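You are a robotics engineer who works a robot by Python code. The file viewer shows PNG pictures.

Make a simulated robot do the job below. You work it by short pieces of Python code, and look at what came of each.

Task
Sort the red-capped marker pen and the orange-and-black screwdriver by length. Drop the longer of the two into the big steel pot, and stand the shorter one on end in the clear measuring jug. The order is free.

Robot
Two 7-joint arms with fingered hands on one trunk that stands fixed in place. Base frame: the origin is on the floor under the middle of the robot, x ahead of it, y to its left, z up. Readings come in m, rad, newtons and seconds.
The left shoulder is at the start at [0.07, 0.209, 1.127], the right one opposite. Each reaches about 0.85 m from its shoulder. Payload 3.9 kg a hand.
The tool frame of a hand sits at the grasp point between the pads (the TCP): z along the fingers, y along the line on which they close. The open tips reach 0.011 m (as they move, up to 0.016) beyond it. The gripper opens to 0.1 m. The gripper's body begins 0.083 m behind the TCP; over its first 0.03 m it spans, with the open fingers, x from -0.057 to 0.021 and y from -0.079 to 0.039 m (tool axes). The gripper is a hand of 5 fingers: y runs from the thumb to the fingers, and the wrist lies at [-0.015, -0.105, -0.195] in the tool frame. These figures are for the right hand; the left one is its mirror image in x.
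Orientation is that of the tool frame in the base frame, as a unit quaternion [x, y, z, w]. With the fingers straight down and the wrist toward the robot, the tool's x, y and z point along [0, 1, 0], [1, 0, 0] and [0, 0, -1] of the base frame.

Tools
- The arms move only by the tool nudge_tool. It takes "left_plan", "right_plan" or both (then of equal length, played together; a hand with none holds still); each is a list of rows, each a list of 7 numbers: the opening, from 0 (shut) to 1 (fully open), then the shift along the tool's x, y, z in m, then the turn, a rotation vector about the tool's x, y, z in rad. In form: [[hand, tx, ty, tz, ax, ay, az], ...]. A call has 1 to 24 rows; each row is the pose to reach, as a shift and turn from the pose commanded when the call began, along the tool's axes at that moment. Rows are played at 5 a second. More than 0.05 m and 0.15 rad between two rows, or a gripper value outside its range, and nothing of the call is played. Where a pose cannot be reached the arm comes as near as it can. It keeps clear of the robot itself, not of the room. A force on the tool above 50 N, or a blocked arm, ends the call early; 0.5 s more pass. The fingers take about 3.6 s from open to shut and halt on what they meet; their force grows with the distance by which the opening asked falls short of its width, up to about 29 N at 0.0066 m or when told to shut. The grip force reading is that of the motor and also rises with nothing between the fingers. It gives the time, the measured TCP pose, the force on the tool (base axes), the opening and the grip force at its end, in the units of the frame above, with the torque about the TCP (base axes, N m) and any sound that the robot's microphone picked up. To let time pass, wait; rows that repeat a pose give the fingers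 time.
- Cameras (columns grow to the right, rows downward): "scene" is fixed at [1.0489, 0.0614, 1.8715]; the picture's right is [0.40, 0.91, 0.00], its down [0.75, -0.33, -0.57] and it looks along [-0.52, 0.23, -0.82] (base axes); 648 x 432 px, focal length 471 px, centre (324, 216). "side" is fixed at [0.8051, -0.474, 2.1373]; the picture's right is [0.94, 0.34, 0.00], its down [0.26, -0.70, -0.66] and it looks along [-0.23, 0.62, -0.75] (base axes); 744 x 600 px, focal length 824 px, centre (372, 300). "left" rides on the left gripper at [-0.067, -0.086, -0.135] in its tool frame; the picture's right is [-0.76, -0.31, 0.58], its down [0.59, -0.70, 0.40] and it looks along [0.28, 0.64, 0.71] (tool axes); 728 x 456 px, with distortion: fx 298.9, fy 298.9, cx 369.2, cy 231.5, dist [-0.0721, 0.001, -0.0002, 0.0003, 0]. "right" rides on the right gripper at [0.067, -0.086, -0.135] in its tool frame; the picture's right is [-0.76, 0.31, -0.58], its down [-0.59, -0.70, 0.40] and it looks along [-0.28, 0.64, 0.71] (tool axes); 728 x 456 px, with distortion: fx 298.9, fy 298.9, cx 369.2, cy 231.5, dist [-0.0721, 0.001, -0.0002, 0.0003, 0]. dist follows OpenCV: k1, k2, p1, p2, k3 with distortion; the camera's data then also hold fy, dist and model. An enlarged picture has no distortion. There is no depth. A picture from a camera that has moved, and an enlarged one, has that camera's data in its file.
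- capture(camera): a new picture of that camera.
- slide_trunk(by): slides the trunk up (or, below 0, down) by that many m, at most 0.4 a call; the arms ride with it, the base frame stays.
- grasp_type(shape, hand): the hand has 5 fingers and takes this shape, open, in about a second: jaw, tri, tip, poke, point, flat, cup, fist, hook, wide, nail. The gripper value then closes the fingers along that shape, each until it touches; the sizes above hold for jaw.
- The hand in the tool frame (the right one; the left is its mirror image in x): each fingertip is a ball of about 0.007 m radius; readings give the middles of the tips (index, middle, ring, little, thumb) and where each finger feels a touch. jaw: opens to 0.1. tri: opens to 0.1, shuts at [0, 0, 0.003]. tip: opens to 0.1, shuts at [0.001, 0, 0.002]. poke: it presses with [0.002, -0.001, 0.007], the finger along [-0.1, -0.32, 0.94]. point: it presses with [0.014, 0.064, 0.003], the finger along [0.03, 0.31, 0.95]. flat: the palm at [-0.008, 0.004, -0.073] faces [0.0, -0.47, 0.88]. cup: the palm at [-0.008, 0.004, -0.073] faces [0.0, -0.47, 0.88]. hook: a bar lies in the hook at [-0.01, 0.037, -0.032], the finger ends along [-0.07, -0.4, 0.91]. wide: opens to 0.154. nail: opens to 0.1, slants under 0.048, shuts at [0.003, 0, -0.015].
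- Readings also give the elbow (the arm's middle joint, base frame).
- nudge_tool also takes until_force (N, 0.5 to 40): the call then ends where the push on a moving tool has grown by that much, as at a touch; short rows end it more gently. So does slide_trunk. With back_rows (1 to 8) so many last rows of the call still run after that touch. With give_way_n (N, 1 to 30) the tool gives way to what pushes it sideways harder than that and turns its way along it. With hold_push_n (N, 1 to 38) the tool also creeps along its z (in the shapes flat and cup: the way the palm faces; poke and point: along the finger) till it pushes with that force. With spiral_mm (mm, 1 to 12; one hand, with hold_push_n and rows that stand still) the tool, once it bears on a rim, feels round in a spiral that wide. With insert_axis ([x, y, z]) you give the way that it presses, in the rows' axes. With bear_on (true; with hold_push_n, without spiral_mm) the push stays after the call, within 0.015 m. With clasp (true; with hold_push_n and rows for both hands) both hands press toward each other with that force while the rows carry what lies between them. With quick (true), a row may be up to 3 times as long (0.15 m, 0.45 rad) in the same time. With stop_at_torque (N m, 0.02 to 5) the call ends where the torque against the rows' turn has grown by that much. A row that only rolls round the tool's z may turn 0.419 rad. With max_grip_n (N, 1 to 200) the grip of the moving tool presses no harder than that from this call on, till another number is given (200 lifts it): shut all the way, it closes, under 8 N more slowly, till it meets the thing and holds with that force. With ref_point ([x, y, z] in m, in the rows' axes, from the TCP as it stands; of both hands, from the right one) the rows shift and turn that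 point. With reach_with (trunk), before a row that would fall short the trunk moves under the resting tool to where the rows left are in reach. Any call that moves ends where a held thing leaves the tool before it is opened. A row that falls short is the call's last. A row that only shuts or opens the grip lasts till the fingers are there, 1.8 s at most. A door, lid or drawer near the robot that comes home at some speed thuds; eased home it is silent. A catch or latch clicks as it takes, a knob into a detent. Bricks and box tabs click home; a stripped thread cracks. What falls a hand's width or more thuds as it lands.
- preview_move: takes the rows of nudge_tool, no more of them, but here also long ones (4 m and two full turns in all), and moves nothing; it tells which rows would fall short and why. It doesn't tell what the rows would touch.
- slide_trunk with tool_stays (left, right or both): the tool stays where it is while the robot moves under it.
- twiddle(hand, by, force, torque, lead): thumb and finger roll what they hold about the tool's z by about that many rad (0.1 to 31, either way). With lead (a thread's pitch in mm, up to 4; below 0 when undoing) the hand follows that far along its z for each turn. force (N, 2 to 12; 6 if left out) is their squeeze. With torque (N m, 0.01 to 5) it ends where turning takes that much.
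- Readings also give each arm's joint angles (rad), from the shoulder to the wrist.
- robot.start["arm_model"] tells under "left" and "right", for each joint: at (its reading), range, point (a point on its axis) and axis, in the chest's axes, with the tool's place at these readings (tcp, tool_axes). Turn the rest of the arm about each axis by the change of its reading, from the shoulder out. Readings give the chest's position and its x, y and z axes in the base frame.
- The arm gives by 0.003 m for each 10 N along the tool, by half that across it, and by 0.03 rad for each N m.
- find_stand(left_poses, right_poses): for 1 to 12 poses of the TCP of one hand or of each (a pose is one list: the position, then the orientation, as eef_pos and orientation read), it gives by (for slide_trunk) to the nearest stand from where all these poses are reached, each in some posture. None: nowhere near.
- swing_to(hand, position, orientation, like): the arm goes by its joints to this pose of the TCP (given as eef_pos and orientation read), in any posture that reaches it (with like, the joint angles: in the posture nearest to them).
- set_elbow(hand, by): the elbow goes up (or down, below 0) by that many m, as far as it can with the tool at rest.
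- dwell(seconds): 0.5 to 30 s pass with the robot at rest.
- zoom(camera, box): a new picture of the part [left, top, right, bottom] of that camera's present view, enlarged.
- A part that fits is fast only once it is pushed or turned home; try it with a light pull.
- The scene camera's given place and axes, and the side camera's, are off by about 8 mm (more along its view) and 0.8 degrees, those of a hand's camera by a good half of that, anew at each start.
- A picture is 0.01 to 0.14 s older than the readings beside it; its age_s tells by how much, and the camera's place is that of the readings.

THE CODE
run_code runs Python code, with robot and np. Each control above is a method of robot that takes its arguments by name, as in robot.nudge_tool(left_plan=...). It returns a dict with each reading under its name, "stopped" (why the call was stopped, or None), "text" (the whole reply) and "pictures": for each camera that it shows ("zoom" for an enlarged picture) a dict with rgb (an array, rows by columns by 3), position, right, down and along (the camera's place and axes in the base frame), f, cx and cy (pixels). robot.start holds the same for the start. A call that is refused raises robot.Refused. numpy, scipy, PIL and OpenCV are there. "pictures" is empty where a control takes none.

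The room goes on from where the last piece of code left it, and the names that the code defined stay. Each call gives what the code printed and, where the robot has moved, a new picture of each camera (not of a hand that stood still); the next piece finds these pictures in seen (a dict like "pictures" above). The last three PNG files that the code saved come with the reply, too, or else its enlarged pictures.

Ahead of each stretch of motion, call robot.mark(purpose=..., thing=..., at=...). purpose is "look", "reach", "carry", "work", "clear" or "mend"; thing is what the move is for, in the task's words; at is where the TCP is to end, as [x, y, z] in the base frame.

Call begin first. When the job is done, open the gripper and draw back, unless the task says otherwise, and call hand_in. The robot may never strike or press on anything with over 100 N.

Request:
begin()

```text
The code runs in /workdir/runs/start0.
t: 0.0
left_eef_pos: [0.3622, 0.4753, 1.3009]
left_orientation: [0.465, 0.885, 0.0, 0.0]
left_contact_force: [0.7, 0.3, -0.6]
left_ft_torque: [-0.02, 0.02, 0.0]
left_width: 0.0999
left_grasp_force: 0.1
left_shape: jaw
left_fingertips: [[-0.0069, 0.0549, -0.0004], [0.0103, 0.057, 0.0035], [0.0279, 0.0582, -0.0004], [0.043, 0.053, -0.0219], [0.0005, -0.0576, 0.0031]]
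left_joint angles: [2.96, -0.353, -1.216, 1.63, 1.063, -1.452, -0.169]
left_elbow: [0.1325, 0.1347, 1.4003]
right_eef_pos: [0.3506, 0.1014, 1.3093]
right_orientation: [0.465, 0.885, -0.001, 0.0]
right_contact_force: [0.2, -0.1, 0.2]
right_ft_torque: [0.01, 0.04, 0.03]
right_width: 0.1
right_grasp_force: 0.1
right_shape: jaw
right_fingertips: [[0.0062, 0.0545, 0.0002], [-0.0106, 0.0572, 0.0041], [-0.0271, 0.0573, -0.0006], [-0.0428, 0.0535, -0.0213], [0.0009, -0.0575, 0.0032]]
right_joint angles: [2.96, 0.283, 1.201, 1.552, -0.194, -1.452, 0.983]
right_elbow: [0.1322, -0.263, 1.4052]
trunk travel left (down, up): [-0.769, 0.071]
chest position: [-0.0002, -0.0007, 1.1281]
chest axes: [[1.0, 0.0, 0.0], [0.0, 1.0, 0.0], [0.0, 0.0, 1.0]]
at 0 s; pictures: scene, right, left, side
```

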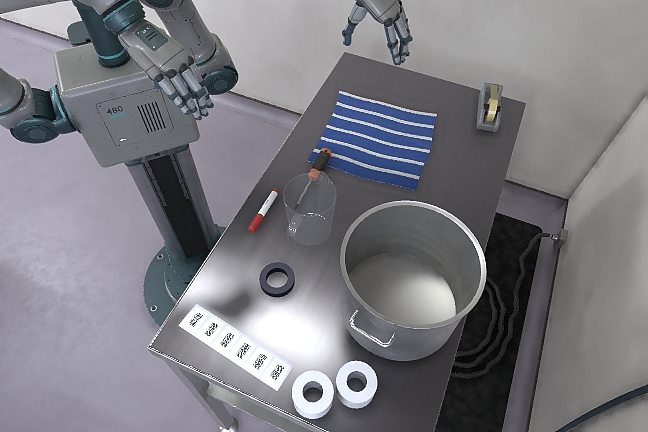

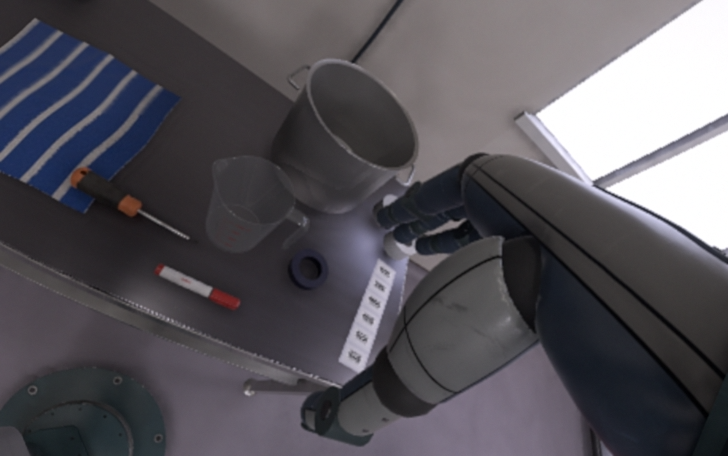

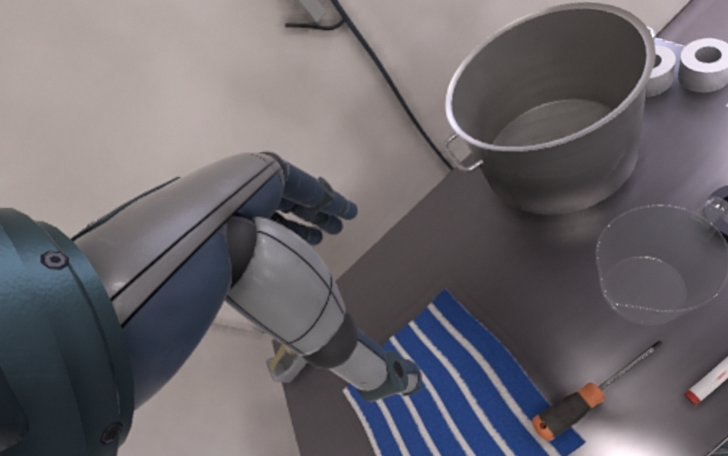

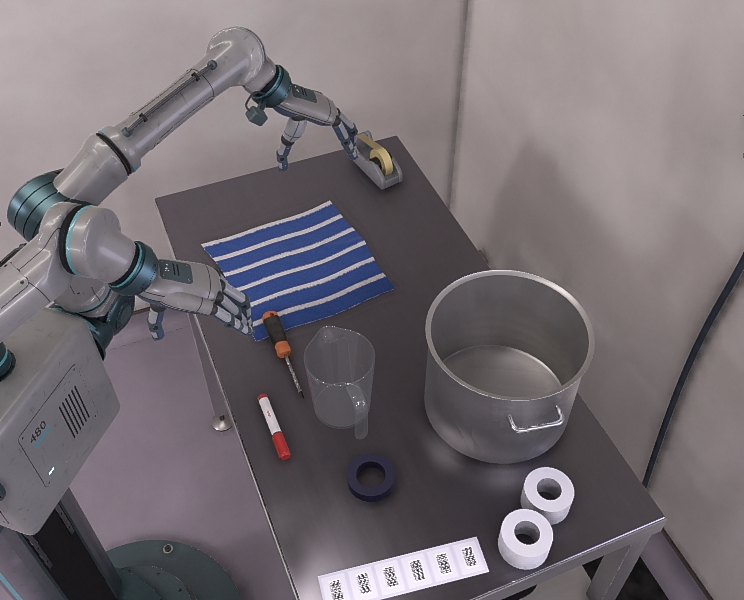

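```python
import numpy as np, cv2
from PIL import Image
print(robot.start.keys())
for k,v in robot.start['pictures'].items():
    print(k,{a:b for a,b in v.items() if a!='rgb'})
print(robot.start['arm_model'])
z1=robot.zoom(camera='side',box=[230,295,410,475])
z2=robot.zoom(camera='scene',box=[235,135,355,255])
print(z1['text']);print({a:b for a,b in z1['pictures']['zoom'].items() if a!='rgb'}, z1['pictures']['zoom']['rgb'].shape)
print({a:b for a,b in z2['pictures']['zoom'].items() if a!='rgb'}, z2['pictures']['zoom']['rgb'].shape)
```

```text
dict_keys(['stopped', 'text', 't', 'left_eef_pos', 'left_orientation', 'left_contact_force', 'left_ft_torque', 'left_width', 'left_grasp_force', 'left_shape', 'left_fingertips', 'left_joint angles', 'left_elbow', 'right_eef_pos', 'right_orientation', 'right_contact_force', 'right_ft_torque', 'right_width', 'right_grasp_force', 'right_shape', 'right_fingertips', 'right_joint angles', 'right_elbow', 'trunk travel left (down, up)', 'chest position', 'chest axes', 'pictures', 'arm_model'])
scene {'position': array([1.0489, 0.0614, 1.8715]), 'right': array([0.404 , 0.9148, 0.    ]), 'down': array([ 0.7504, -0.3314, -0.5719]), 'along': array([-0.5231,  0.231 , -0.8204]), 'f': 470.7, 'cx': 324.0, 'cy': 216.0, 'age_s': 0.073}
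right {'position': array([0.244 , 0.1073, 1.443 ]), 'right': array([ 0.6823, -0.4496,  0.5766]), 'down': array([-0.2446, -0.8835, -0.3996]), 'along': array([ 0.689 ,  0.1316, -0.7127]), 'f': 298.9, 'cx': 369.2, 'cy': 231.5, 'fy': 298.9, 'dist': array([-0.0721,  0.001 , -0.0002,  0.0003,  0.    ]), 'model': 'radial', 'age_s': 0.078}
left {'position': array([0.3302, 0.3737, 1.4373]), 'right': array([ 0.176 , -0.7983, -0.576 ]), 'down': array([-0.9127,  0.0868, -0.3992]), 'along': array([ 0.3688,  0.596 , -0.7134]), 'f': 298.9, 'cx': 369.2, 'cy': 231.5, 'fy': 298.9, 'dist': array([-0.0721,  0.001 , -0.0002,  0.0003,  0.    ]), 'model': 'radial', 'age_s': 0.096}
side {'position': array([ 0.8051, -0.474 ,  2.1373]), 'right': array([0.9402, 0.3407, 0.    ]), 'down': array([ 0.2552, -0.704 , -0.6628]), 'along': array([-0.2258,  0.6231, -0.7488]), 'f': 824.2, 'cx': 372.0, 'cy': 300.0, 'age_s': 0.095}
{'left': {'at': [2.96008, -0.35238, -1.21684, 1.63031, 1.06273, -1.45211, -0.16965], 'range': [[-1.15192, 2.96706], [-0.40143, 2.56563], [-2.56563, 2.56563], [0.03491, 2.51327], [-2.86234, 2.86234], [-2.86234, 2.86234], [-3.00197, 3.00197]], 'point': [[0.07, 0.1395, 0.0], [0.07, 0.2087, 0.0], [0.0846, 0.1789, 0.0798], [0.1307, 0.1354, 0.2736], [0.1783, 0.2237, 0.323], [0.2673, 0.4297, 0.3689], [0.2946, 0.4484, 0.325]], 'axis': [[0.0, -1.0, 0.0], [-0.9836, 0.0, 0.1805], [-0.1695, 0.3451, -0.9231], [-0.901, 0.3253, 0.287], [-0.3886, -0.8993, -0.2005], [0.3311, -0.808, 0.4874], [-0.4962, -0.3406, 0.7986]], 'slides': [False, False, False, False, False, False, False], 'tcp': [0.3625, 0.4769, 0.174], 'tool_axes': [[-0.5659, 0.8245, 0.0], [0.8245, 0.5659, 0.0], [0.0, 0.0, -1.0]]}, 'right': {'at': [2.96008, 0.28205, 1.20131, 1.55177, -0.19426, -1.45246, 0.98297], 'range': [[-1.15192, 2.96706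], [-0.40143, 2.56563], [-2.56563, 2.56563], [0.03491, 2.51327], [-2.86234, 2.86234], [-2.86234, 2.86234], [-3.00197, 3.00197]], 'point': [[0.07, -0.1395, 0.0], [0.07, -0.2088, 0.0], [0.085, -0.2328, 0.0817], [0.1319, -0.2624, 0.2778], [0.1805, -0.1752, 0.3282], [0.2733, 0.0288, 0.3758], [0.3006, 0.0475, 0.3319]], 'axis': [[0.0, -1.0, 0.0], [0.9836, 0.0, -0.1805], [0.1734, -0.2783, 0.9447], [-0.899, 0.3469, 0.2672], [0.4053, 0.8902, 0.208], [0.9943, 0.1012, 0.0343], [0.4959, 0.3413, -0.7985]], 'slides': [False, False, False, False, False, False, False], 'tcp': [0.3515, 0.1008, 0.1809], 'tool_axes': [[-0.5668, 0.8239, 0.0002], [0.8239, 0.5668, 0.0002], [0.0001, 0.0002, -1.0]]}}
3.33 times; it has an f, cx and cy of its own
{'position': array([ 0.8051, -0.474 ,  2.1373]), 'right': array([0.9402, 0.3407, 0.    ]), 'down': array([ 0.2552, -0.704 , -0.6628]), 'along': array([-0.2258,  0.6231, -0.7488]), 'f': 2747.5, 'cx': 545.3, 'cy': 16.7, 'age_s': 0.095} (600, 744, 3)
{'position': array([1.0489, 0.0614, 1.8715]), 'right': array([0.404 , 0.9148, 0.    ]), 'down': array([ 0.7504, -0.3314, -0.5719]), 'along': array([-0.5231,  0.231 , -0.8204]), 'f': 1694.6, 'cx': 428.4, 'cy': 291.6, 'age_s': 0.073} (432, 648, 3)
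at 0 s; pictures: 002_zoom.png, 003_zoom.png
```

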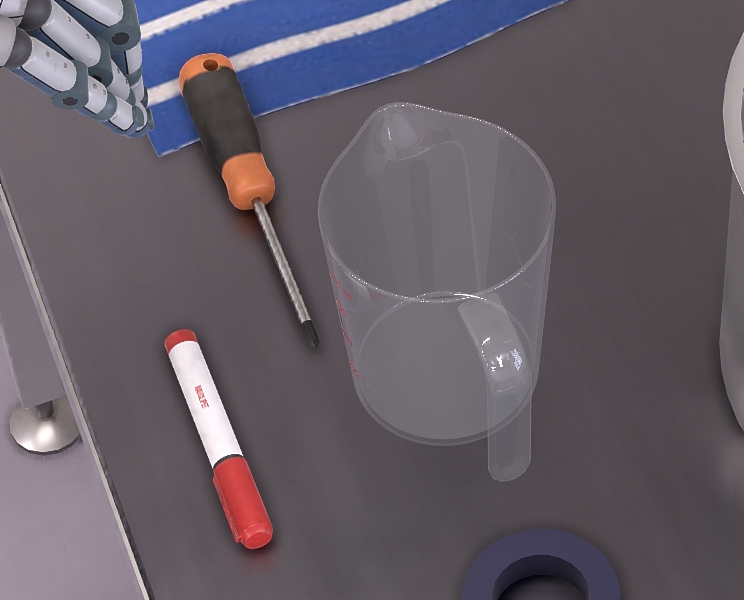

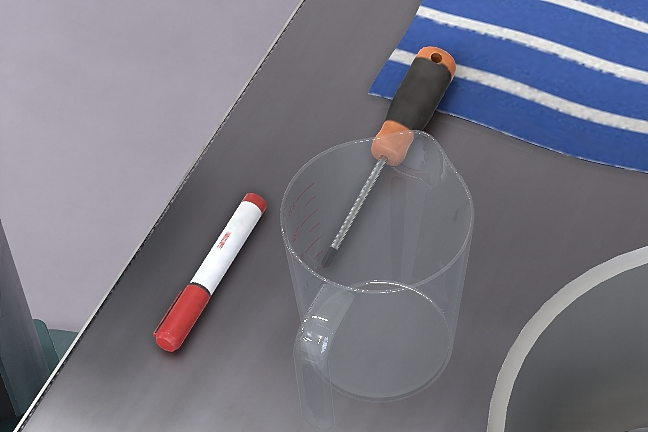

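```python
S0=robot.start['pictures']
Z1=z1['pictures']['zoom'];Z2=z2['pictures']['zoom']
Z3=robot.zoom(camera='right',box=[55,140,330,320])['pictures']['zoom']
Z4=robot.zoom(camera='left',box=[500,300,728,456])['pictures']['zoom']
for Z in (Z3,Z4): print({a:b for a,b in Z.items() if a!='rgb'})
```

```text
{'position': array([0.244 , 0.1073, 1.443 ]), 'right': array([ 0.6823, -0.4496,  0.5766]), 'down': array([-0.2446, -0.8835, -0.3996]), 'along': array([ 0.689 ,  0.1316, -0.7127]), 'f': 672.4, 'cx': 804.0, 'cy': 230.2, 'age_s': 0.078}
{'position': array([0.3302, 0.3737, 1.4373]), 'right': array([ 0.176 , -0.7983, -0.576 ]), 'down': array([-0.9127,  0.0868, -0.3992]), 'along': array([ 0.3688,  0.596 , -0.7134]), 'f': 606.3, 'cx': -245.9, 'cy': -141.7, 'age_s': 0.096}
at 0 s; pictures: 004_zoom.png, 005_zoom.png
```

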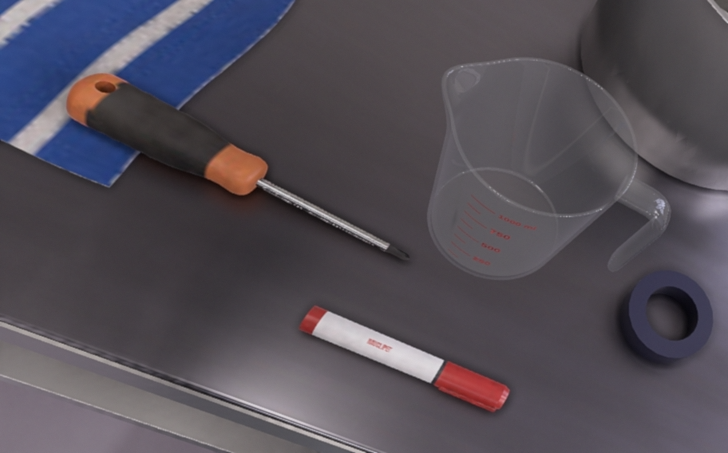

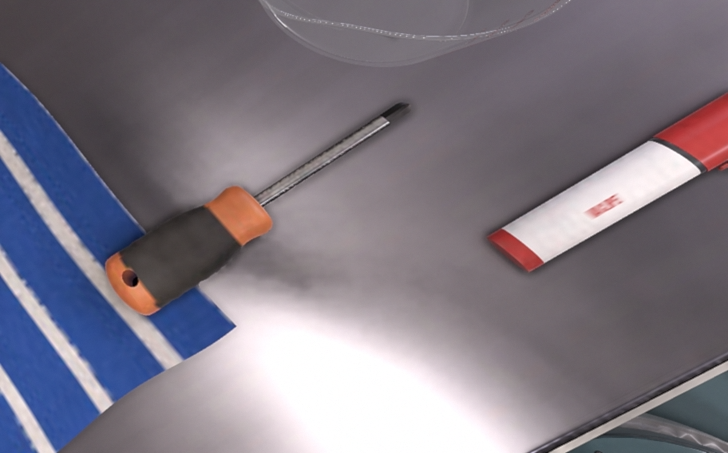

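```python
def ray(P,u,v):
    if 'dist' in P and P.get('dist') is not None:
        K=np.array([[P['f'],0,P['cx']],[0,P.get('fy',P['f']),P['cy']],[0,0,1]])
        x,y=cv2.undistortPointsIter(np.array([[[u,v]]],float),K,np.array(P['dist'],float),None,None,(cv2.TERM_CRITERIA_COUNT|cv2.TERM_CRITERIA_EPS,100,1e-9))[0,0]
    else:
        x=(u-P['cx'])/P['f'];y=(v-P['cy'])/P['f']
    d=np.array(P['along'])+x*np.array(P['right'])+y*np.array(P['down'])
    return np.array(P['position'],float),d/np.linalg.norm(d)
def proj(P,X):
    d=np.array(X,float)-P['position']
    c=np.array([d@P['right'],d@P['down'],d@P['along']])
    if 'dist' in P and P.get('dist') is not None:
        K=np.array([[P['f'],0,P['cx']],[0,P.get('fy',P['f']),P['cy']],[0,0,1]])
        return cv2.projectPoints(c.reshape(1,3),np.zeros(3),np.zeros(3),K,np.array(P['dist'],float))[0].ravel()
    return np.array([P['cx']+P['f']*c[0]/c[2],P['cy']+P['f']*c[1]/c[2]])
def tri(obs):
    A=np.zeros((3,3));b=np.zeros(3);rs=[]
    for P,u,v in obs:
        o,d=ray(P,u,v);M=np.eye(3)-np.outer(d,d);A+=M;b+=M@o;rs.append((o,M))
    X=np.linalg.solve(A,b)
    return X,[round(float(np.linalg.norm(M@(X-o))),4) for o,M in rs]
def onz(P,u,v,z):
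    o,d=ray(P,u,v);return o+d*(z-o[2])/d[2]
np.set_printoptions(precision=4,suppress=True)
pts={
'sd_tip':[(Z1,316,347),(Z2,324,267),(Z3,409,259),(Z4,409,105)],
'sd_black':[(Z1,307,322),(Z2,334,249),(Z3,388,248),(Z4,385,120)],
'sd_neck':[(Z1,257,201),(Z2,384,159),(Z3,258,183),(Z4,258,201)],
'sd_hole':[(Z1,210.5,65),(Z2,436.5,58),(Z3,105,87),(Z4,130,277)],
'mk_end':[(Z1,179,336),(Z2,257,198),(Z3,308,319),(Z4,508,254)],
'mk_band':[(Z1,229,463),(Z2,200,288),(Z3,440,372),(Z4,679,153)],
'mk_cap':[(Z1,257,538),(Z2,166,344),(Z3,504,399)],
'cloth':[(Z1,158,156),(Z2,369,94),(Z3,109,186),(Z4,236,326)],
}
for k,o in pts.items(): print(k,*tri(o))
```

```text
sd_tip [0.3907 0.2852 0.9035] [0.0067, 0.0124, 0.007, 0.0088]
sd_black [0.3803 0.297  0.9057] [0.0069, 0.0123, 0.0072, 0.0089]
sd_neck [0.3225 0.3607 0.9114] [0.0073, 0.0128, 0.0093, 0.0097]
sd_hole [0.266  0.4273 0.9353] [0.0075, 0.0124, 0.0102, 0.0098]
mk_end [0.3202 0.2613 0.9103] [0.0072, 0.012, 0.0077, 0.0097]
mk_band [0.3797 0.1968 0.9115] [0.0066, 0.0118, 0.0072, 0.0097]
mk_cap [0.4095 0.1589 0.9114] [0.0092, 0.0081, 0.0059]
cloth [0.2523 0.3778 0.9027] [0.0072, 0.0127, 0.0096, 0.0095]
at 0 s; pictures: none, as the robot has not moved
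```

```python
Z5=robot.zoom(camera='side',box=[290,400,680,600])['pictures']['zoom']
Z6=robot.zoom(camera='scene',box=[135,250,405,430])['pictures']['zoom']
Z7=robot.zoom(camera='right',box=[270,180,440,400])['pictures']['zoom']
```

```text
at 0 s; pictures: 006_zoom.png, 007_zoom.png, 008_zoom.png
```

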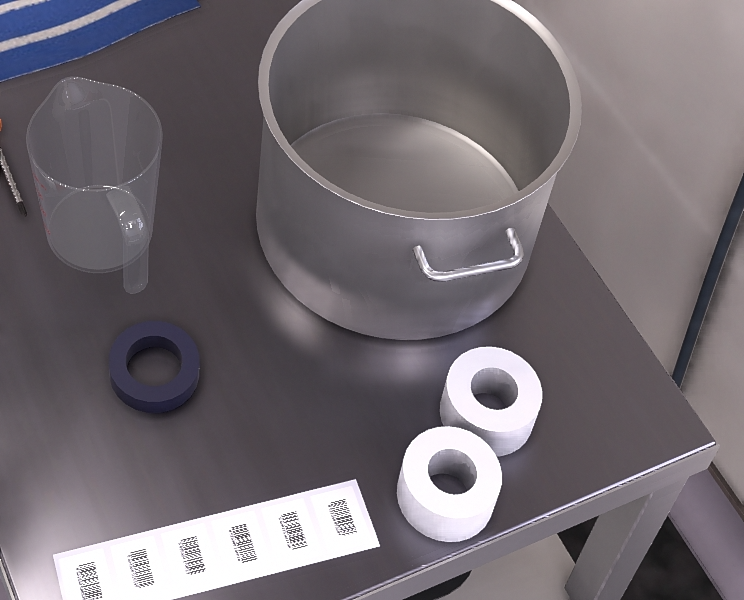

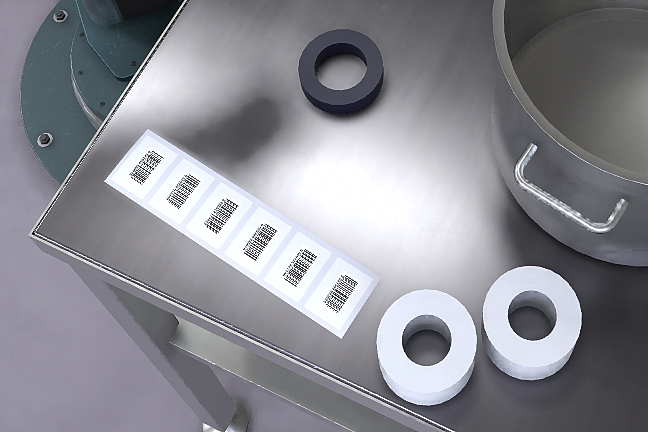

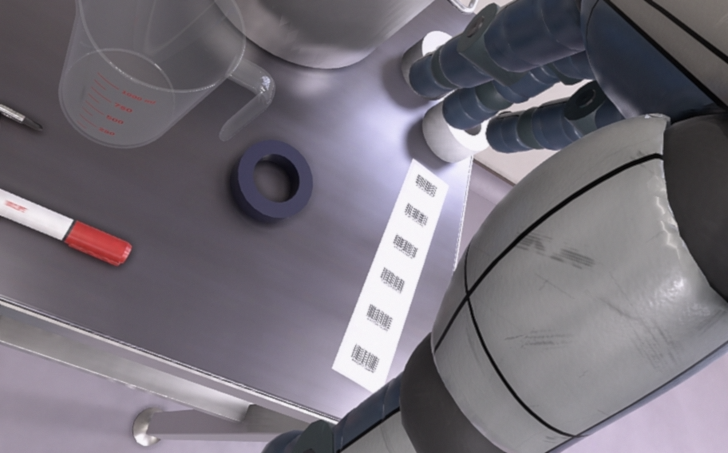

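```python
Z8=robot.zoom(camera='side',box=[130,110,430,350])['pictures']['zoom']
Z9=robot.zoom(camera='scene',box=[290,10,560,200])['pictures']['zoom']
Z10=robot.zoom(camera='scene',box=[130,50,250,130])['pictures']['zoom']
```

```text
at 0 s; pictures: 009_zoom.png, 010_zoom.png, 011_zoom.png
```

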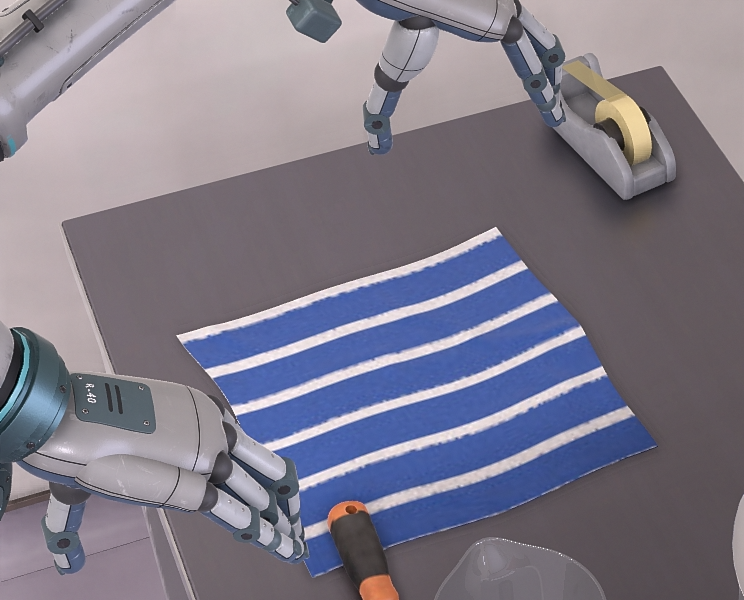

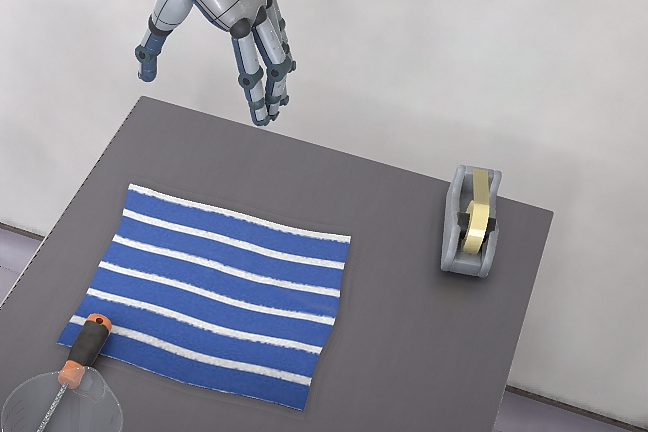

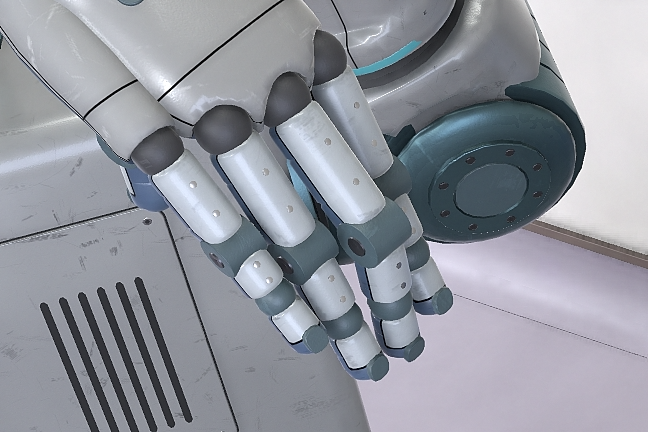

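```python
from scipy.spatial.transform import Rotation as Rot
def tips_world(r,h):
    R=Rot.from_quat(r[h+'_orientation']).as_matrix()
    return np.array(r[h+'_eef_pos'])+np.array(r[h+'_fingertips'])@R.T
TL=tips_world(robot.start,'left');TR=tips_world(robot.start,'right')
def overlay(P,Xs,name,r=None,col=(255,0,0)):
    im=np.ascontiguousarray(P['rgb']).copy()
    for X in Xs:
        d=(np.array(X)-P['position'])@P['along']
        if d<=0.01: continue
        u,v=proj(P,X)
        if abs(u)>5000 or abs(v)>5000: continue
        cv2.circle(im,(int(round(u)),int(round(v))),1,col,-1)
        if r: cv2.circle(im,(int(round(u)),int(round(v))),int(P['f']*r/d),col,1)
    Image.fromarray(im).save(name)
for n,Z in (('Z8',Z8),('Z9',Z9),('Z10',Z10)):
    print(n,[proj(Z,X).round(1) for X in TL],[proj(Z,X).round(1) for X in TR])
Z11=robot.zoom(camera='left',box=[420,0,728,330])['pictures']['zoom']
Z12=robot.zoom(camera='right',box=[0,0,440,270])['pictures']['zoom']
Z13=robot.zoom(camera='left',box=[250,160,480,456])['pictures']['zoom']
overlay(Z11,[],'a.png');overlay(Z12,TR,'b.png',0.007);overlay(Z13,TL,'c.png',0.007)
```

```text
Z8 [array([541.3, 114. ]), array([538.3, 102.1]), array([533.7,  80.8]), array([519.9,  41.7]), array([368.1, 139.3])] [array([263.8, 498.1]), array([274.4, 525.1]), array([278.3, 542.5]), array([270.8, 541. ]), array([ 53.9, 549.7])]
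Z9 [array([265.5, 115.2]), array([276.1, 109. ]), array([287.1,  94.6]), array([293. ,  61.6]), array([153.9,  71.7])] [array([-160.4,  212.8]), array([-170.8,  230.8]), array([-186.1,  239.1]), array([-210.1,  228.7]), array([-273.3,  169.2])]
Z10 [array([1454. ,   57.5]), array([1479.2,   42.9]), array([1505.2,    8.8]), array([1519.3,  -69.8]), array([1188.9,  -45.6])] [array([442.4, 289.4]), array([417.9, 332.1]), array([381.5, 351.8]), array([324.3, 327.2]), array([174.4, 185.7])]
at 0 s; pictures: a.png, b.png, c.png
```

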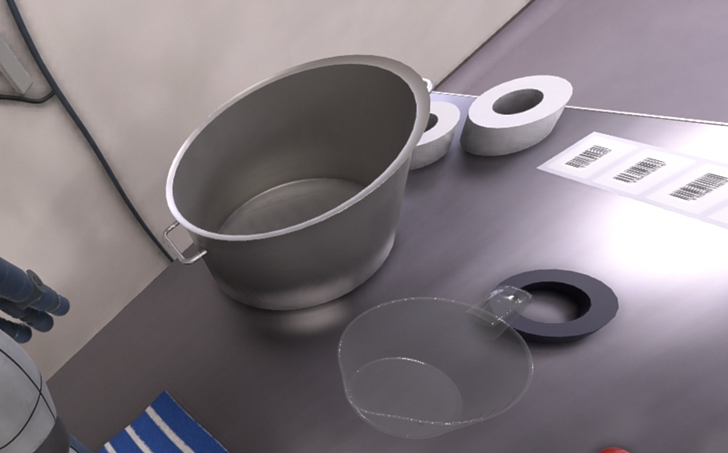

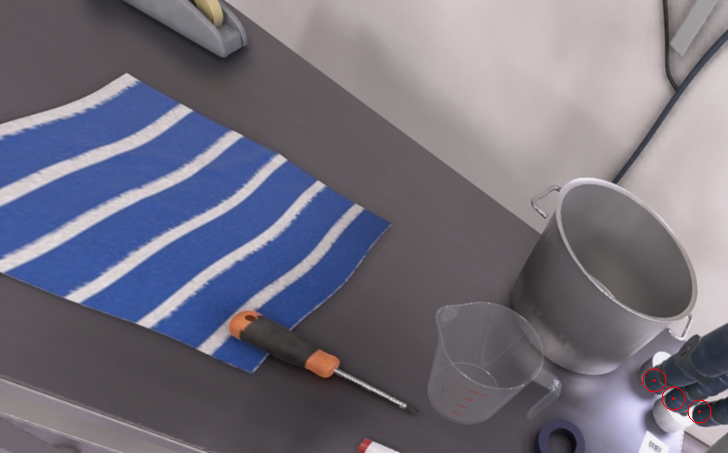

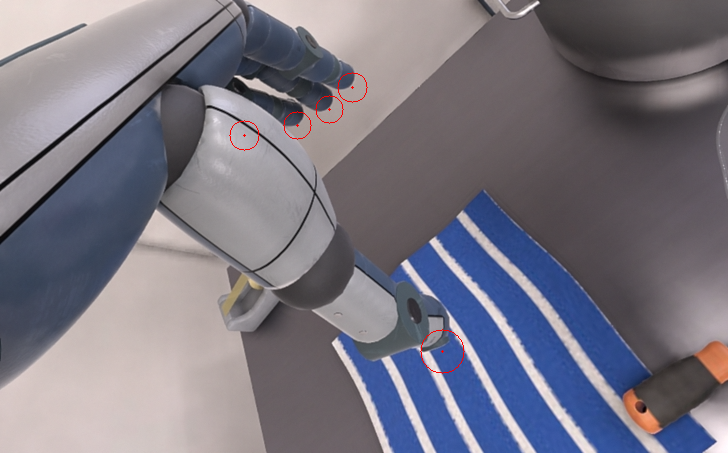

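```python
def zbox(cam,X,half,P0=None):
    P0=P0 or S0[cam]
    u,v=proj(P0,X);h,w=P0['rgb'].shape[:2]
    b=[max(0,u-half),max(0,v-half),min(w,u+half),min(h,v+half)]
    return robot.zoom(camera=cam,box=[int(round(x)) for x in b])['pictures']['zoom']
A1=zbox('right',TR[1],45);A2=zbox('right',TR[4],45);A3=zbox('left',TL[1],45);A4=zbox('left',TL[4],45)
def ov(P,Xs,r=None,col=(255,0,0),im=None):
    im=np.ascontiguousarray(P['rgb']).copy() if im is None else im
    for X in Xs:
        d=(np.array(X)-P['position'])@P['along']
        if d<=0.01: continue
        u,v=proj(P,X)
        if abs(u)>5000 or abs(v)>5000: continue
        cv2.circle(im,(int(round(u)),int(round(v))),1,col,-1)
        if r: cv2.circle(im,(int(round(u)),int(round(v))),int(P['f']*r/d),col,1)
    return im
Image.fromarray(np.vstack([ov(A1,TR,.007),ov(A2,TR,.007)])).save('a.png')
Image.fromarray(np.vstack([ov(A3,TL,.007),ov(A4,TL,.007)])).save('b.png')
print(A1['rgb'].shape)
for Z,T in ((A1,TR),(A2,TR),(A3,TL),(A4,TL)): print([proj(Z,X).round(1) for X in T])
```

```text
(453, 728, 3)
[array([284.1, 155.4]), array([361.2, 226.3]), array([467.9, 281. ]), array([654.8, 311.7]), array([ -36.9, 1053.8])]
[array([ 665.4, -606. ]), array([ 736.2, -540.9]), array([ 834.2, -490.6]), array([1005.9, -462.4]), array([370.5, 219.3])]
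[array([441. , 149.3]), array([363. , 224.3]), array([253.7, 279.8]), array([ 69.3, 314.2]), array([ 752.8, 1057. ])]
[array([  74. , -615.1]), array([   2.4, -546.3]), array([ -97.8, -495.4]), array([-266.9, -463.8]), array([359.9, 217.3])]
at 0 s; pictures: a.png, b.png
```

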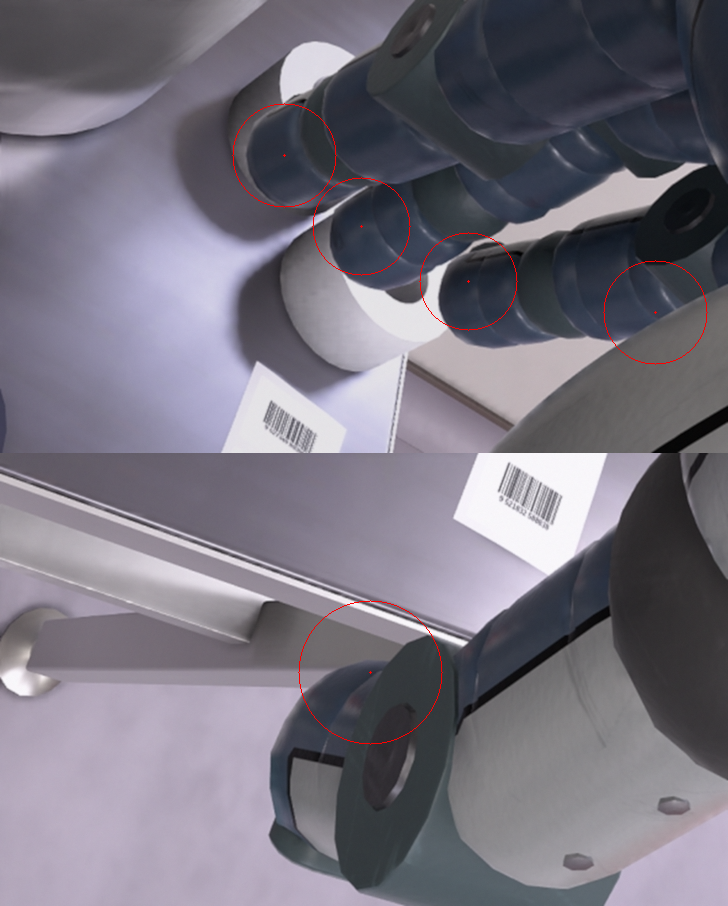

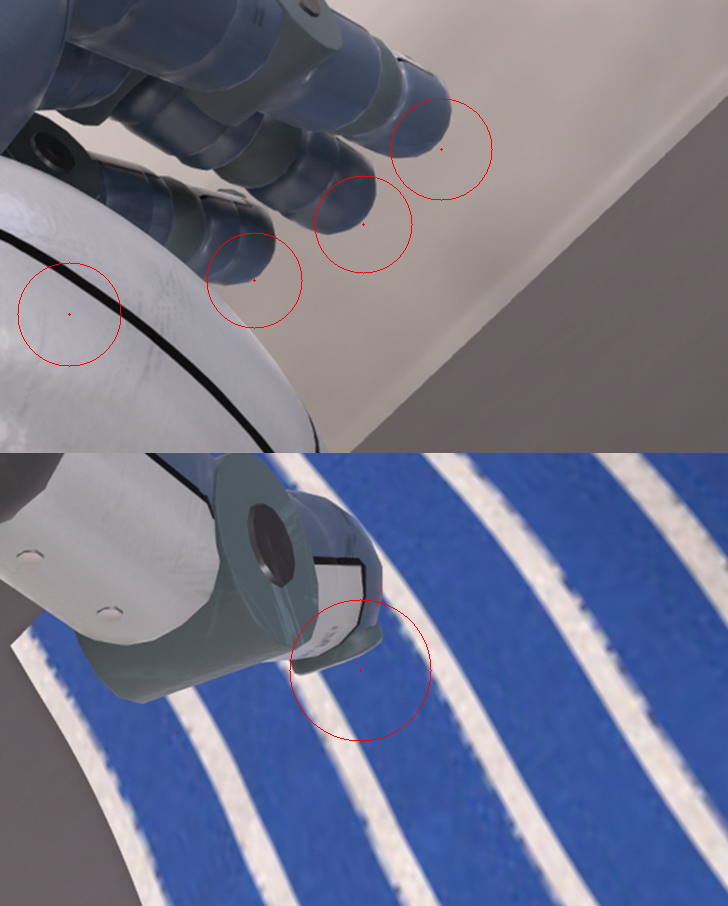

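```python
from scipy.optimize import least_squares
for Z in (Z1,Z5,Z8,S0['side']): Z['cam']='side'
for Z in (Z2,Z6,Z9,Z10,S0['scene']): Z['cam']='scene'
for Z in (Z3,Z7,Z12,A1,A2,S0['right']): Z['cam']='right'
for Z in (Z4,Z11,Z13,A3,A4,S0['left']): Z['cam']='left'
CAMS=['scene','side','right','left']
def corr(P,par):
    i=CAMS.index(P['cam']);p=par[6*i:6*i+6]
    M=np.array([P['right'],P['down'],P['along']]).T
    M2=M@Rot.from_rotvec(p[3:]).as_matrix()
    Q=dict(P);Q['position']=P['position']+M@p[:3];Q['right'],Q['down'],Q['along']=M2.T
    return Q
pts.update({
'cloth2':[(Z8,656,446),(Z9,304,410),(Z12,392,225),(Z13,484,190),(Z11,165,391)],
'cloth3':[(Z8,496,227),(Z9,351,237),(Z12,128,73),(Z13,333,342)][:3],
'cloth4':[(Z8,177,336),(Z9,130,184)],
'tabA':[(Z8,63,222),(Z9,142,96)],
'tabB':[(Z8,661,66),(Z9,553,212)],
'labA':[(Z5,53,555),(Z6,148,129),(Z7,332,368),(A2,453.5,65)],
'labB':[(Z5,356,479),(Z6,381,277),(Z7,414,158),(Z11,537,168),(A1,257,361)],
'labC':[(Z5,380,546),(Z6,341,338),(Z7,449,185),(Z11,594,132),(A1,347,429)],
'btape':[(Z5,154,360),(Z6,341,66),(Z7,275,178),(Z11,553,303),(Z3,672,313)],
'w1':[(Z5,451.5,471),(Z6,426.5,341),(Z11,518,102)],
'w2':[(Z5,494,388),(Z6,532,315.5)],
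})
anch=[(Z8,379,144,TL[4],.002),(Z8,69,561,TR[4],.002),(Z8,553,117,TL[0],.002),(Z9,147,73,TL[4],.002),(Z9,260,118,TL[0],.002),
(Z10,434,299,TR[0],.0015),(Z10,404,345,TR[1],.0015),(Z10,368,363,TR[2],.0015),(Z10,310,337,TR[3],.0015),
(A1,297,158,TR[0],.001),(A1,378,237,TR[1],.001),(A1,487,296,TR[2],.001),(A2,350,290,TR[4],.0015),
(A3,402,107,TL[0],.001),(A3,327,184,TL[1],.001),(A3,226,236,TL[2],.001),(A4,306,115,TL[4],.0015)]
plane=['tabA','tabB','labA','labB','labC']
def BA():
    names=list(pts);X0=np.array([tri(pts[n])[0] for n in names])
    def res(x,verbose=False):
        par=x[:24];zt=x[24];X=x[25:].reshape(-1,3);r=[]
        for i,c in enumerate(CAMS):
            s=1 if i<2 else .55
            r+=list(par[6*i:6*i+3]/(np.array([.006,.006,.010])*s))+list(par[6*i+3:6*i+6]/(np.radians(.6)*s))
        cache={}
        def C(P):
            if id(P) not in cache: cache[id(P)]=corr(P,par)
            return cache[id(P)]
        for n,Xi in zip(names,X):
            e=[]
            for P,u,v in pts[n]:
                Q=C(P);d=(Xi-Q['position'])@Q['along']
                sg=np.hypot(1.0,(.0012 if n[:2] in('mk','sd') else .0005)*Q['f']/d)
                ee=(proj(Q,Xi)-[u,v]);r+=list(ee/sg);e.append(ee.round(1))
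            if n in plane: r.append((Xi[2]-zt)/.0007)
            if verbose: print(n,Xi,e)
        for P,u,v,Xi,s in anch:
            Q=C(P);d=(Xi-Q['position'])@Q['along']
            ee=(proj(Q,Xi)-[u,v])*d/Q['f'];r+=list(ee/s)
            if verbose: print('anch',P['cam'],ee)
        return np.array(r)
    sol=least_squares(res,np.r_[np.zeros(24),0.9,X0.ravel()],loss='soft_l1',x_scale=.01)
    res(sol.x,True)
    cov=np.linalg.inv(sol.jac.T@sol.jac)
    print(sol.x[:24].reshape(4,6),'table',sol.x[24],np.sqrt(np.diag(cov))[24:28])
    return sol.x[:24],sol.x[24],dict(zip(names,sol.x[25:].reshape(-1,3)))
PAR,ZT,PX=BA()
```

```text
sd_tip [0.3867 0.2819 0.9093] [array([-0.6, -0.4]), array([-0. ,  0.3]), array([-0.1,  0.2]), array([-0.1, -0.5])]
sd_black [0.3765 0.2936 0.9115] [array([-0.9,  0.2]), array([-0.2,  0.2]), array([-0.1, -0.5]), array([-0.1, -0.4])]
sd_neck [0.3195 0.3572 0.9162] [array([-0.9,  0.4]), array([ 0.7, -0.1]), array([ 1.3, -0.3]), array([-0.2,  1.1])]
sd_hole [0.2638 0.4238 0.9387] [array([-0.3, -0.1]), array([0.6, 0.2]), array([ 0.6, -0. ]), array([0.1, 0.9])]
mk_end [0.3174 0.2588 0.9174] [array([-0.2,  0.2]), array([-0.2,  1. ]), array([-0.3, -2.8]), array([0.5, 0.6])]
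mk_band [0.3756 0.1948 0.9183] [array([ 0.1, -0.7]), array([-0.4,  1.4]), array([ 0.3, -1. ]), array([0.1, 1.7])]
mk_cap [0.4069 0.1596 0.9161] [array([0.5, 0.2]), array([ 0.2, -0.4]), array([-0. ,  0.4])]
cloth [0.2504 0.3742 0.9081] [array([0.5, 0. ]), array([ 0.3, -0.5]), array([-0. ,  0.6]), array([0.1, 0. ])]
cloth2 [0.4557 0.5927 0.9055] [array([ 0.3, -0.2]), array([-1.1,  0.7]), array([-0.8, -0.4]), array([-0.4, -0.2]), array([ 0.3, -0.3])]
cloth3 [0.2368 0.7925 0.9097] [array([0.3, 0.1]), array([-0.1, -0.2]), array([-0.1,  0. ])]
cloth4 [0.0301 0.5741 0.9097] [array([0., 0.]), array([ 0. , -0.1])]
tabA [-0.1378  0.6735  0.9064] [array([-0.3,  0.2]), array([0.6, 0.2])]
tabB [0.301  1.0662 0.9063] [array([0.2, 0.1]), array([-0.1, -0.3])]
labA [ 0.5351 -0.0125  0.9063] [array([-0.2, -0.2]), array([0.4, 0.2]), array([-0.1,  0.4]), array([ 0.3, -0.1])]
labB [0.7484 0.1321 0.9063] [array([-0.3, -0.3]), array([0.2, 0.4]), array([-0.7,  0.6]), array([ 0.1, -0. ]), array([ 0.4, -0.3])]
labC [0.7818 0.0832 0.9063] [array([ 0.1, -0.7]), array([0.5, 0.5]), array([-0.1,  0.8]), array([ 0.7, -0.3]), array([-0.5, -0.2])]
btape [0.5555 0.1703 0.9255] [array([-1. ,  0.1]), array([-0.3, -0.4]), array([1.4, 0.2]), array([-3.3, -0.4]), array([0.1, 0.6])]
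w1 [0.8219 0.1428 0.9497] [array([0.8, 0.5]), array([-0.3, -0.9]), array([-0.2,  0. ])]
w2 [0.8386 0.228  0.949 ] [array([0.2, 0.2]), array([ 0. , -0.3])]
anch side [0.0001 0.0002]
anch side [ 0.0004 -0.0003]
anch side [-0.0003  0.0001]
anch scene [0.0012 0.0015]
anch scene [0.0002 0.0008]
anch scene [-0.002  -0.0003]
anch scene [-0.0003 -0.0012]
anch scene [-0.0004 -0.0006]
anch scene [-0.0002 -0.0001]
anch right [-0.0003  0.0001]
anch right [-0.0004 -0.0005]
anch right [-0.0001 -0.0006]
anch right [0.0006 0.0005]
anch left [0.0004 0.0002]
anch left [ 0.0006 -0.0003]
anch left [-0.      0.0001]
anch left [-0.0005 -0.    ]
[[-0.0038 -0.0058  0.0015 -0.0026  0.0093  0.0001]
 [-0.0038 -0.0058  0.0029 -0.0026 -0.0042  0.009 ]
 [-0.0009 -0.0024  0.0106 -0.0079  0.0008 -0.005 ]
 [ 0.0041  0.0057 -0.0079 -0.0024  0.0059  0.0034]] table 0.9063370003402942 [0.0025 0.0015 0.0014 0.0028]
at 0 s; pictures: none, as the robot has not moved
```

```python
C=lambda P:corr(P,PAR)
def fitcircle(obs,x0,zfix=None):
    def res(x):
        z=zfix if zfix is not None else x[3]
        return [np.linalg.norm(onz(C(P),u,v,z)[:2]-x[:2])-x[2] for P,u,v in obs]
    s=least_squares(res,x0 if zfix is None else x0[:3]);return s.x,np.array(s.fun)
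jr=[(Z1,318,210),(Z1,555,205),(Z1,430,302),(Z1,345,268),(Z1,520,272),(Z1,530,150),(Z2,280,217),(Z2,474,212),(Z2,372,293),(Z2,310,158),(Z2,440,271),(Z3,637,160),(Z3,565,216),(Z3,530,58),(Z11,533,365),(Z11,420,297),(Z11,338,350)]
print('jug rim',fitcircle(jr,[.46,.28,.055,1.04]))
jb=[(Z1,440,445),(Z1,380,424),(Z2,385,402),(Z2,440,374),(Z3,497,279),(Z3,428,215),(Z11,420,438)]
print('jug base',fitcircle(jb,[.46,.28,.045],ZT))
pr=[(Z5,259,80),(Z5,581,108),(Z5,435,219),(S0['side'],500,270),(S0['scene'],340,258),(S0['scene'],487,268),(S0['scene'],410,201),(S0['scene'],418,329),(Z11,166,190),(Z11,355,55),(Z11,240,240),(Z11,431,105),(Z12,585,178),(Z12,697,290),(Z12,555,212)]
print('pot rim',fitcircle(pr,[.7,.35,.13,1.08]))
pb=[(Z5,410,340),(Z5,300,297),(Z5,500,306),(Z11,280,310),(Z11,370,279),(Z12,590,375)]
print('pot base',fitcircle(pb,[.7,.35,.12],ZT+.005))
print('spout',tri([(C(Z1),393,103),(C(Z3),445,70),(C(Z11),352,408)]))
B1=zbox('side',[.362,.209,.916],50);B2=zbox('side',[.29,.39,.92],50);B3=zbox('scene',[.362,.209,.916],36);B4=zbox('scene',[.29,.39,.92],36);B5=zbox('right',[.362,.209,.916],38);B6=zbox('right',[.29,.39,.92],38)
for Z,c in zip((B1,B2,B3,B4,B5,B6),('side','side','scene','scene','right','right')): Z['cam']=c
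Image.fromarray(np.hstack([B1['rgb'],B2['rgb']])).save('a.png')
Image.fromarray(np.hstack([B3['rgb'],B4['rgb']])).save('b.png')
Image.fromarray(np.hstack([B5['rgb'],B6['rgb']])).save('c.png')
```

```text
jug rim (array([0.4573, 0.2947, 0.0589, 1.0498]), array([-0.0004,  0.0006,  0.0004, -0.0008,  0.0005, -0.0008,  0.0003,
        0.0004,  0.0009,  0.0013, -0.0009, -0.0006, -0.0007, -0.0002,
       -0.0003,  0.0001,  0.0002]))
jug base (array([0.4569, 0.2945, 0.0489]), array([ 0.0002,  0.0003,  0.0001, -0.0003, -0.0005,  0.0005, -0.0004]))
pot rim (array([0.7157, 0.3949, 0.1358, 1.1055]), array([-0.0009, -0.0007, -0.0007, -0.0008,  0.0005,  0.0008,  0.0001,
        0.0004, -0.0001,  0.0006, -0.0006,  0.0006,  0.0002, -0.0006,
        0.0011]))
pot base (array([0.715 , 0.3943, 0.1294]), array([ 0.0011, -0.0027, -0.0004, -0.0001,  0.0016,  0.0004]))
spout (array([0.4104, 0.3496, 1.0475]), [0.0018, 0.0006, 0.002])
at 0 s; pictures: a.png, b.png, c.png
```

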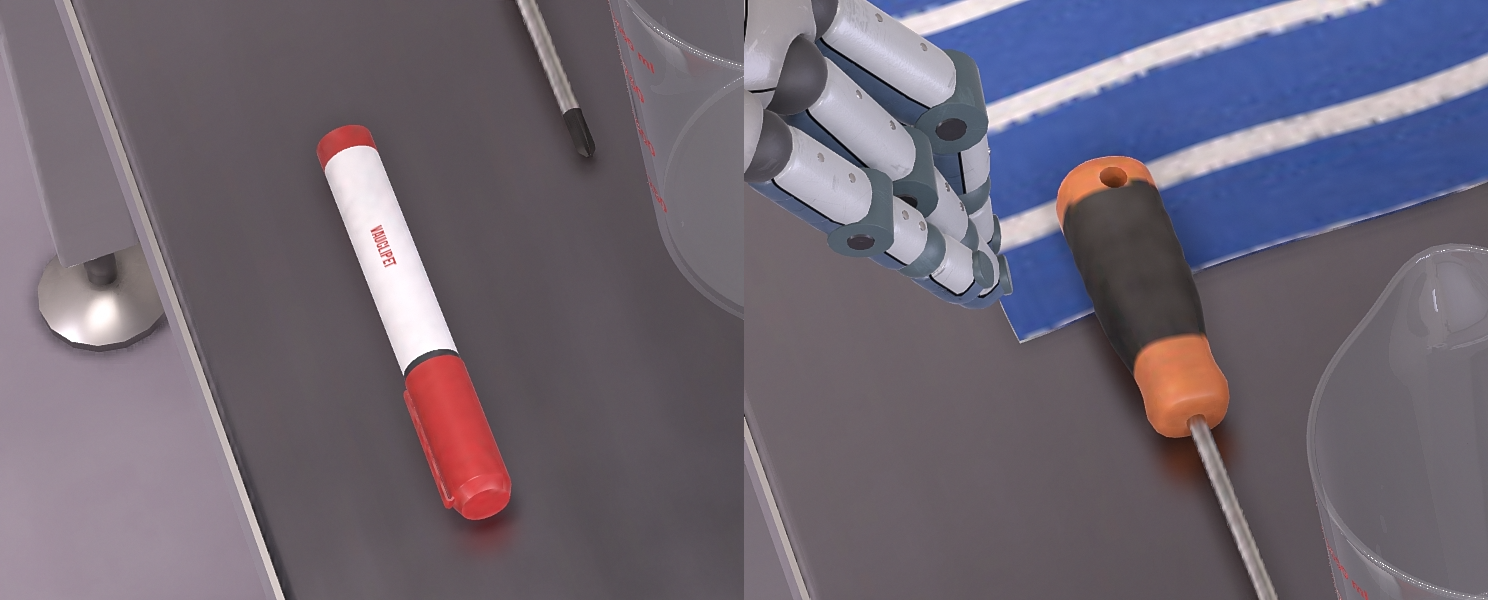

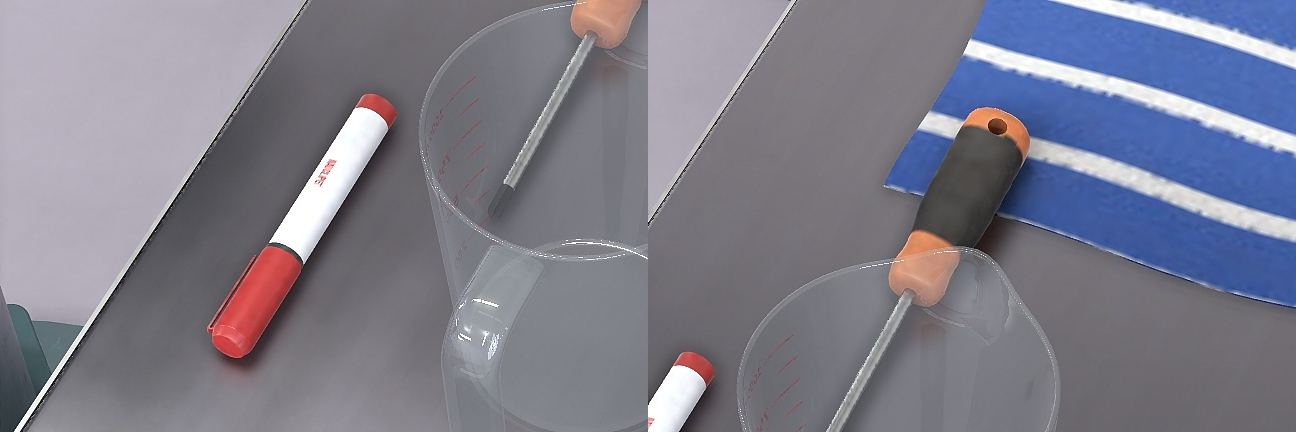

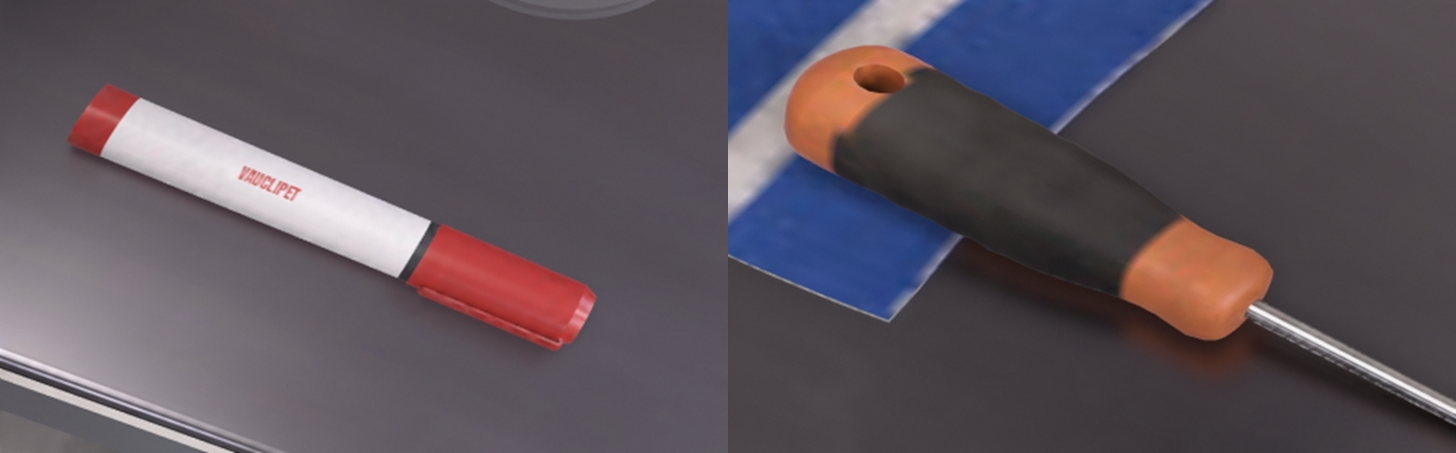

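```python
AM=robot.start['arm_model']
def fk(h,q,cz=1.1281,full=False):
    m=AM[h];R=np.eye(3);t=np.zeros(3);P=[];A=[]
    for i in range(7):
        a=np.array(m['axis'][i]);a/=np.linalg.norm(a);p=np.array(m['point'][i])
        P.append(R@p+t+[0,0,cz]);A.append(R@a)
        Ri=Rot.from_rotvec(a*(q[i]-m['at'][i])).as_matrix()
        t=R@(p-Ri@p)+t;R=R@Ri
    pos=R@np.array(m['tcp'])+t+[0,0,cz];Rt=R@np.array(m['tool_axes']).T
    return (pos,Rt,np.array(P),np.array(A)) if full else (pos,Rt)
def ik(h,p,R,q0,cz=1.1281,it=100):
    rg=np.array(AM[h]['range']);q=np.clip(np.array(q0,float),rg[:,0]+.005,rg[:,1]-.005)
    for k in range(it):
        pos,Rt,P,A=fk(h,q,cz,True)
        e=np.r_[p-pos,.3*Rot.from_matrix(R@Rt.T).as_rotvec()]
        if np.linalg.norm(e)<2e-4: break
        J=np.vstack([np.cross(A,pos-P).T,.3*A.T])
        for _ in range(3):
            dq=J.T@np.linalg.solve(J@J.T+1e-4*np.eye(6),e)
            bad=((q<=rg[:,0]+.0051)&(dq<0))|((q>=rg[:,1]-.0051)&(dq>0))
            if not bad.any(): break
            J[:,bad]=0
        dq*=min(1,.3/max(1e-9,np.abs(dq).max()))
        q=np.clip(q+dq,rg[:,0]+.005,rg[:,1]-.005)
    return q,np.linalg.norm(e)
U=PX['mk_cap']-PX['mk_end'];U[2]=0;U/=np.linalg.norm(U);N=np.array([-U[1],U[0],0]);UP=np.array([0,0,1.])
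print(U,N)
R0=np.array([-U,N,-UP]).T
def pose(p,R): return [float(x) for x in p]+[float(x) for x in Rot.from_matrix(R).as_quat()]
def Ry(d): return Rot.from_euler('y',d,degrees=True).as_matrix()
def Rx(d): return Rot.from_euler('x',d,degrees=True).as_matrix()
def Rz(d): return Rot.from_euler('z',d,degrees=True).as_matrix()
capg=PX['mk_cap']-.014*U;baseg=PX['mk_end']+.014*U
sdg=np.array([.287,.393,.921])
# R0@Ry(+t): z turns toward +x=-U, the hand leans toward +U
for nm,h,p,ts in (('cap','left',capg,(0,30,45,60,70)),('cap','right',capg,(0,20,35)),('base','left',baseg,(0,-35)),('base','right',baseg,(0,-30,-45,-60)),('sd','left',sdg,(0,-15,-30,15,30)),('sd','right',sdg,(0,20))):
    for t in ts:
        r=robot.find_stand(**{h+'_poses':[pose(p,R0@Ry(t))]})
        print(nm,h,t,r['text'])
```

```text
[ 0.6698 -0.7425  0.    ] [0.7425 0.6698 0.    ]
cap left 0 by: 0.0
cap left 30 by: 0.0
cap left 45 by: 0.0
cap left 60 by: 0.0
cap left 70 by: 0.0
cap right 0 by: 0.0
cap right 20 by: 0.0
cap right 35 by: 0.0
base left 0 by: None
base left -35 by: -0.3
base right 0 by: 0.0
base right -30 by: None
base right -45 by: None
base right -60 by: None
sd left 0 by: -0.2
sd left -15 by: -0.2
sd left -30 by: -0.2
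sd left 15 by: -0.2
sd left 30 by: None
sd right 0 by: None
sd right 20 by: 0.0
at 0 s; pictures: scene, side
```

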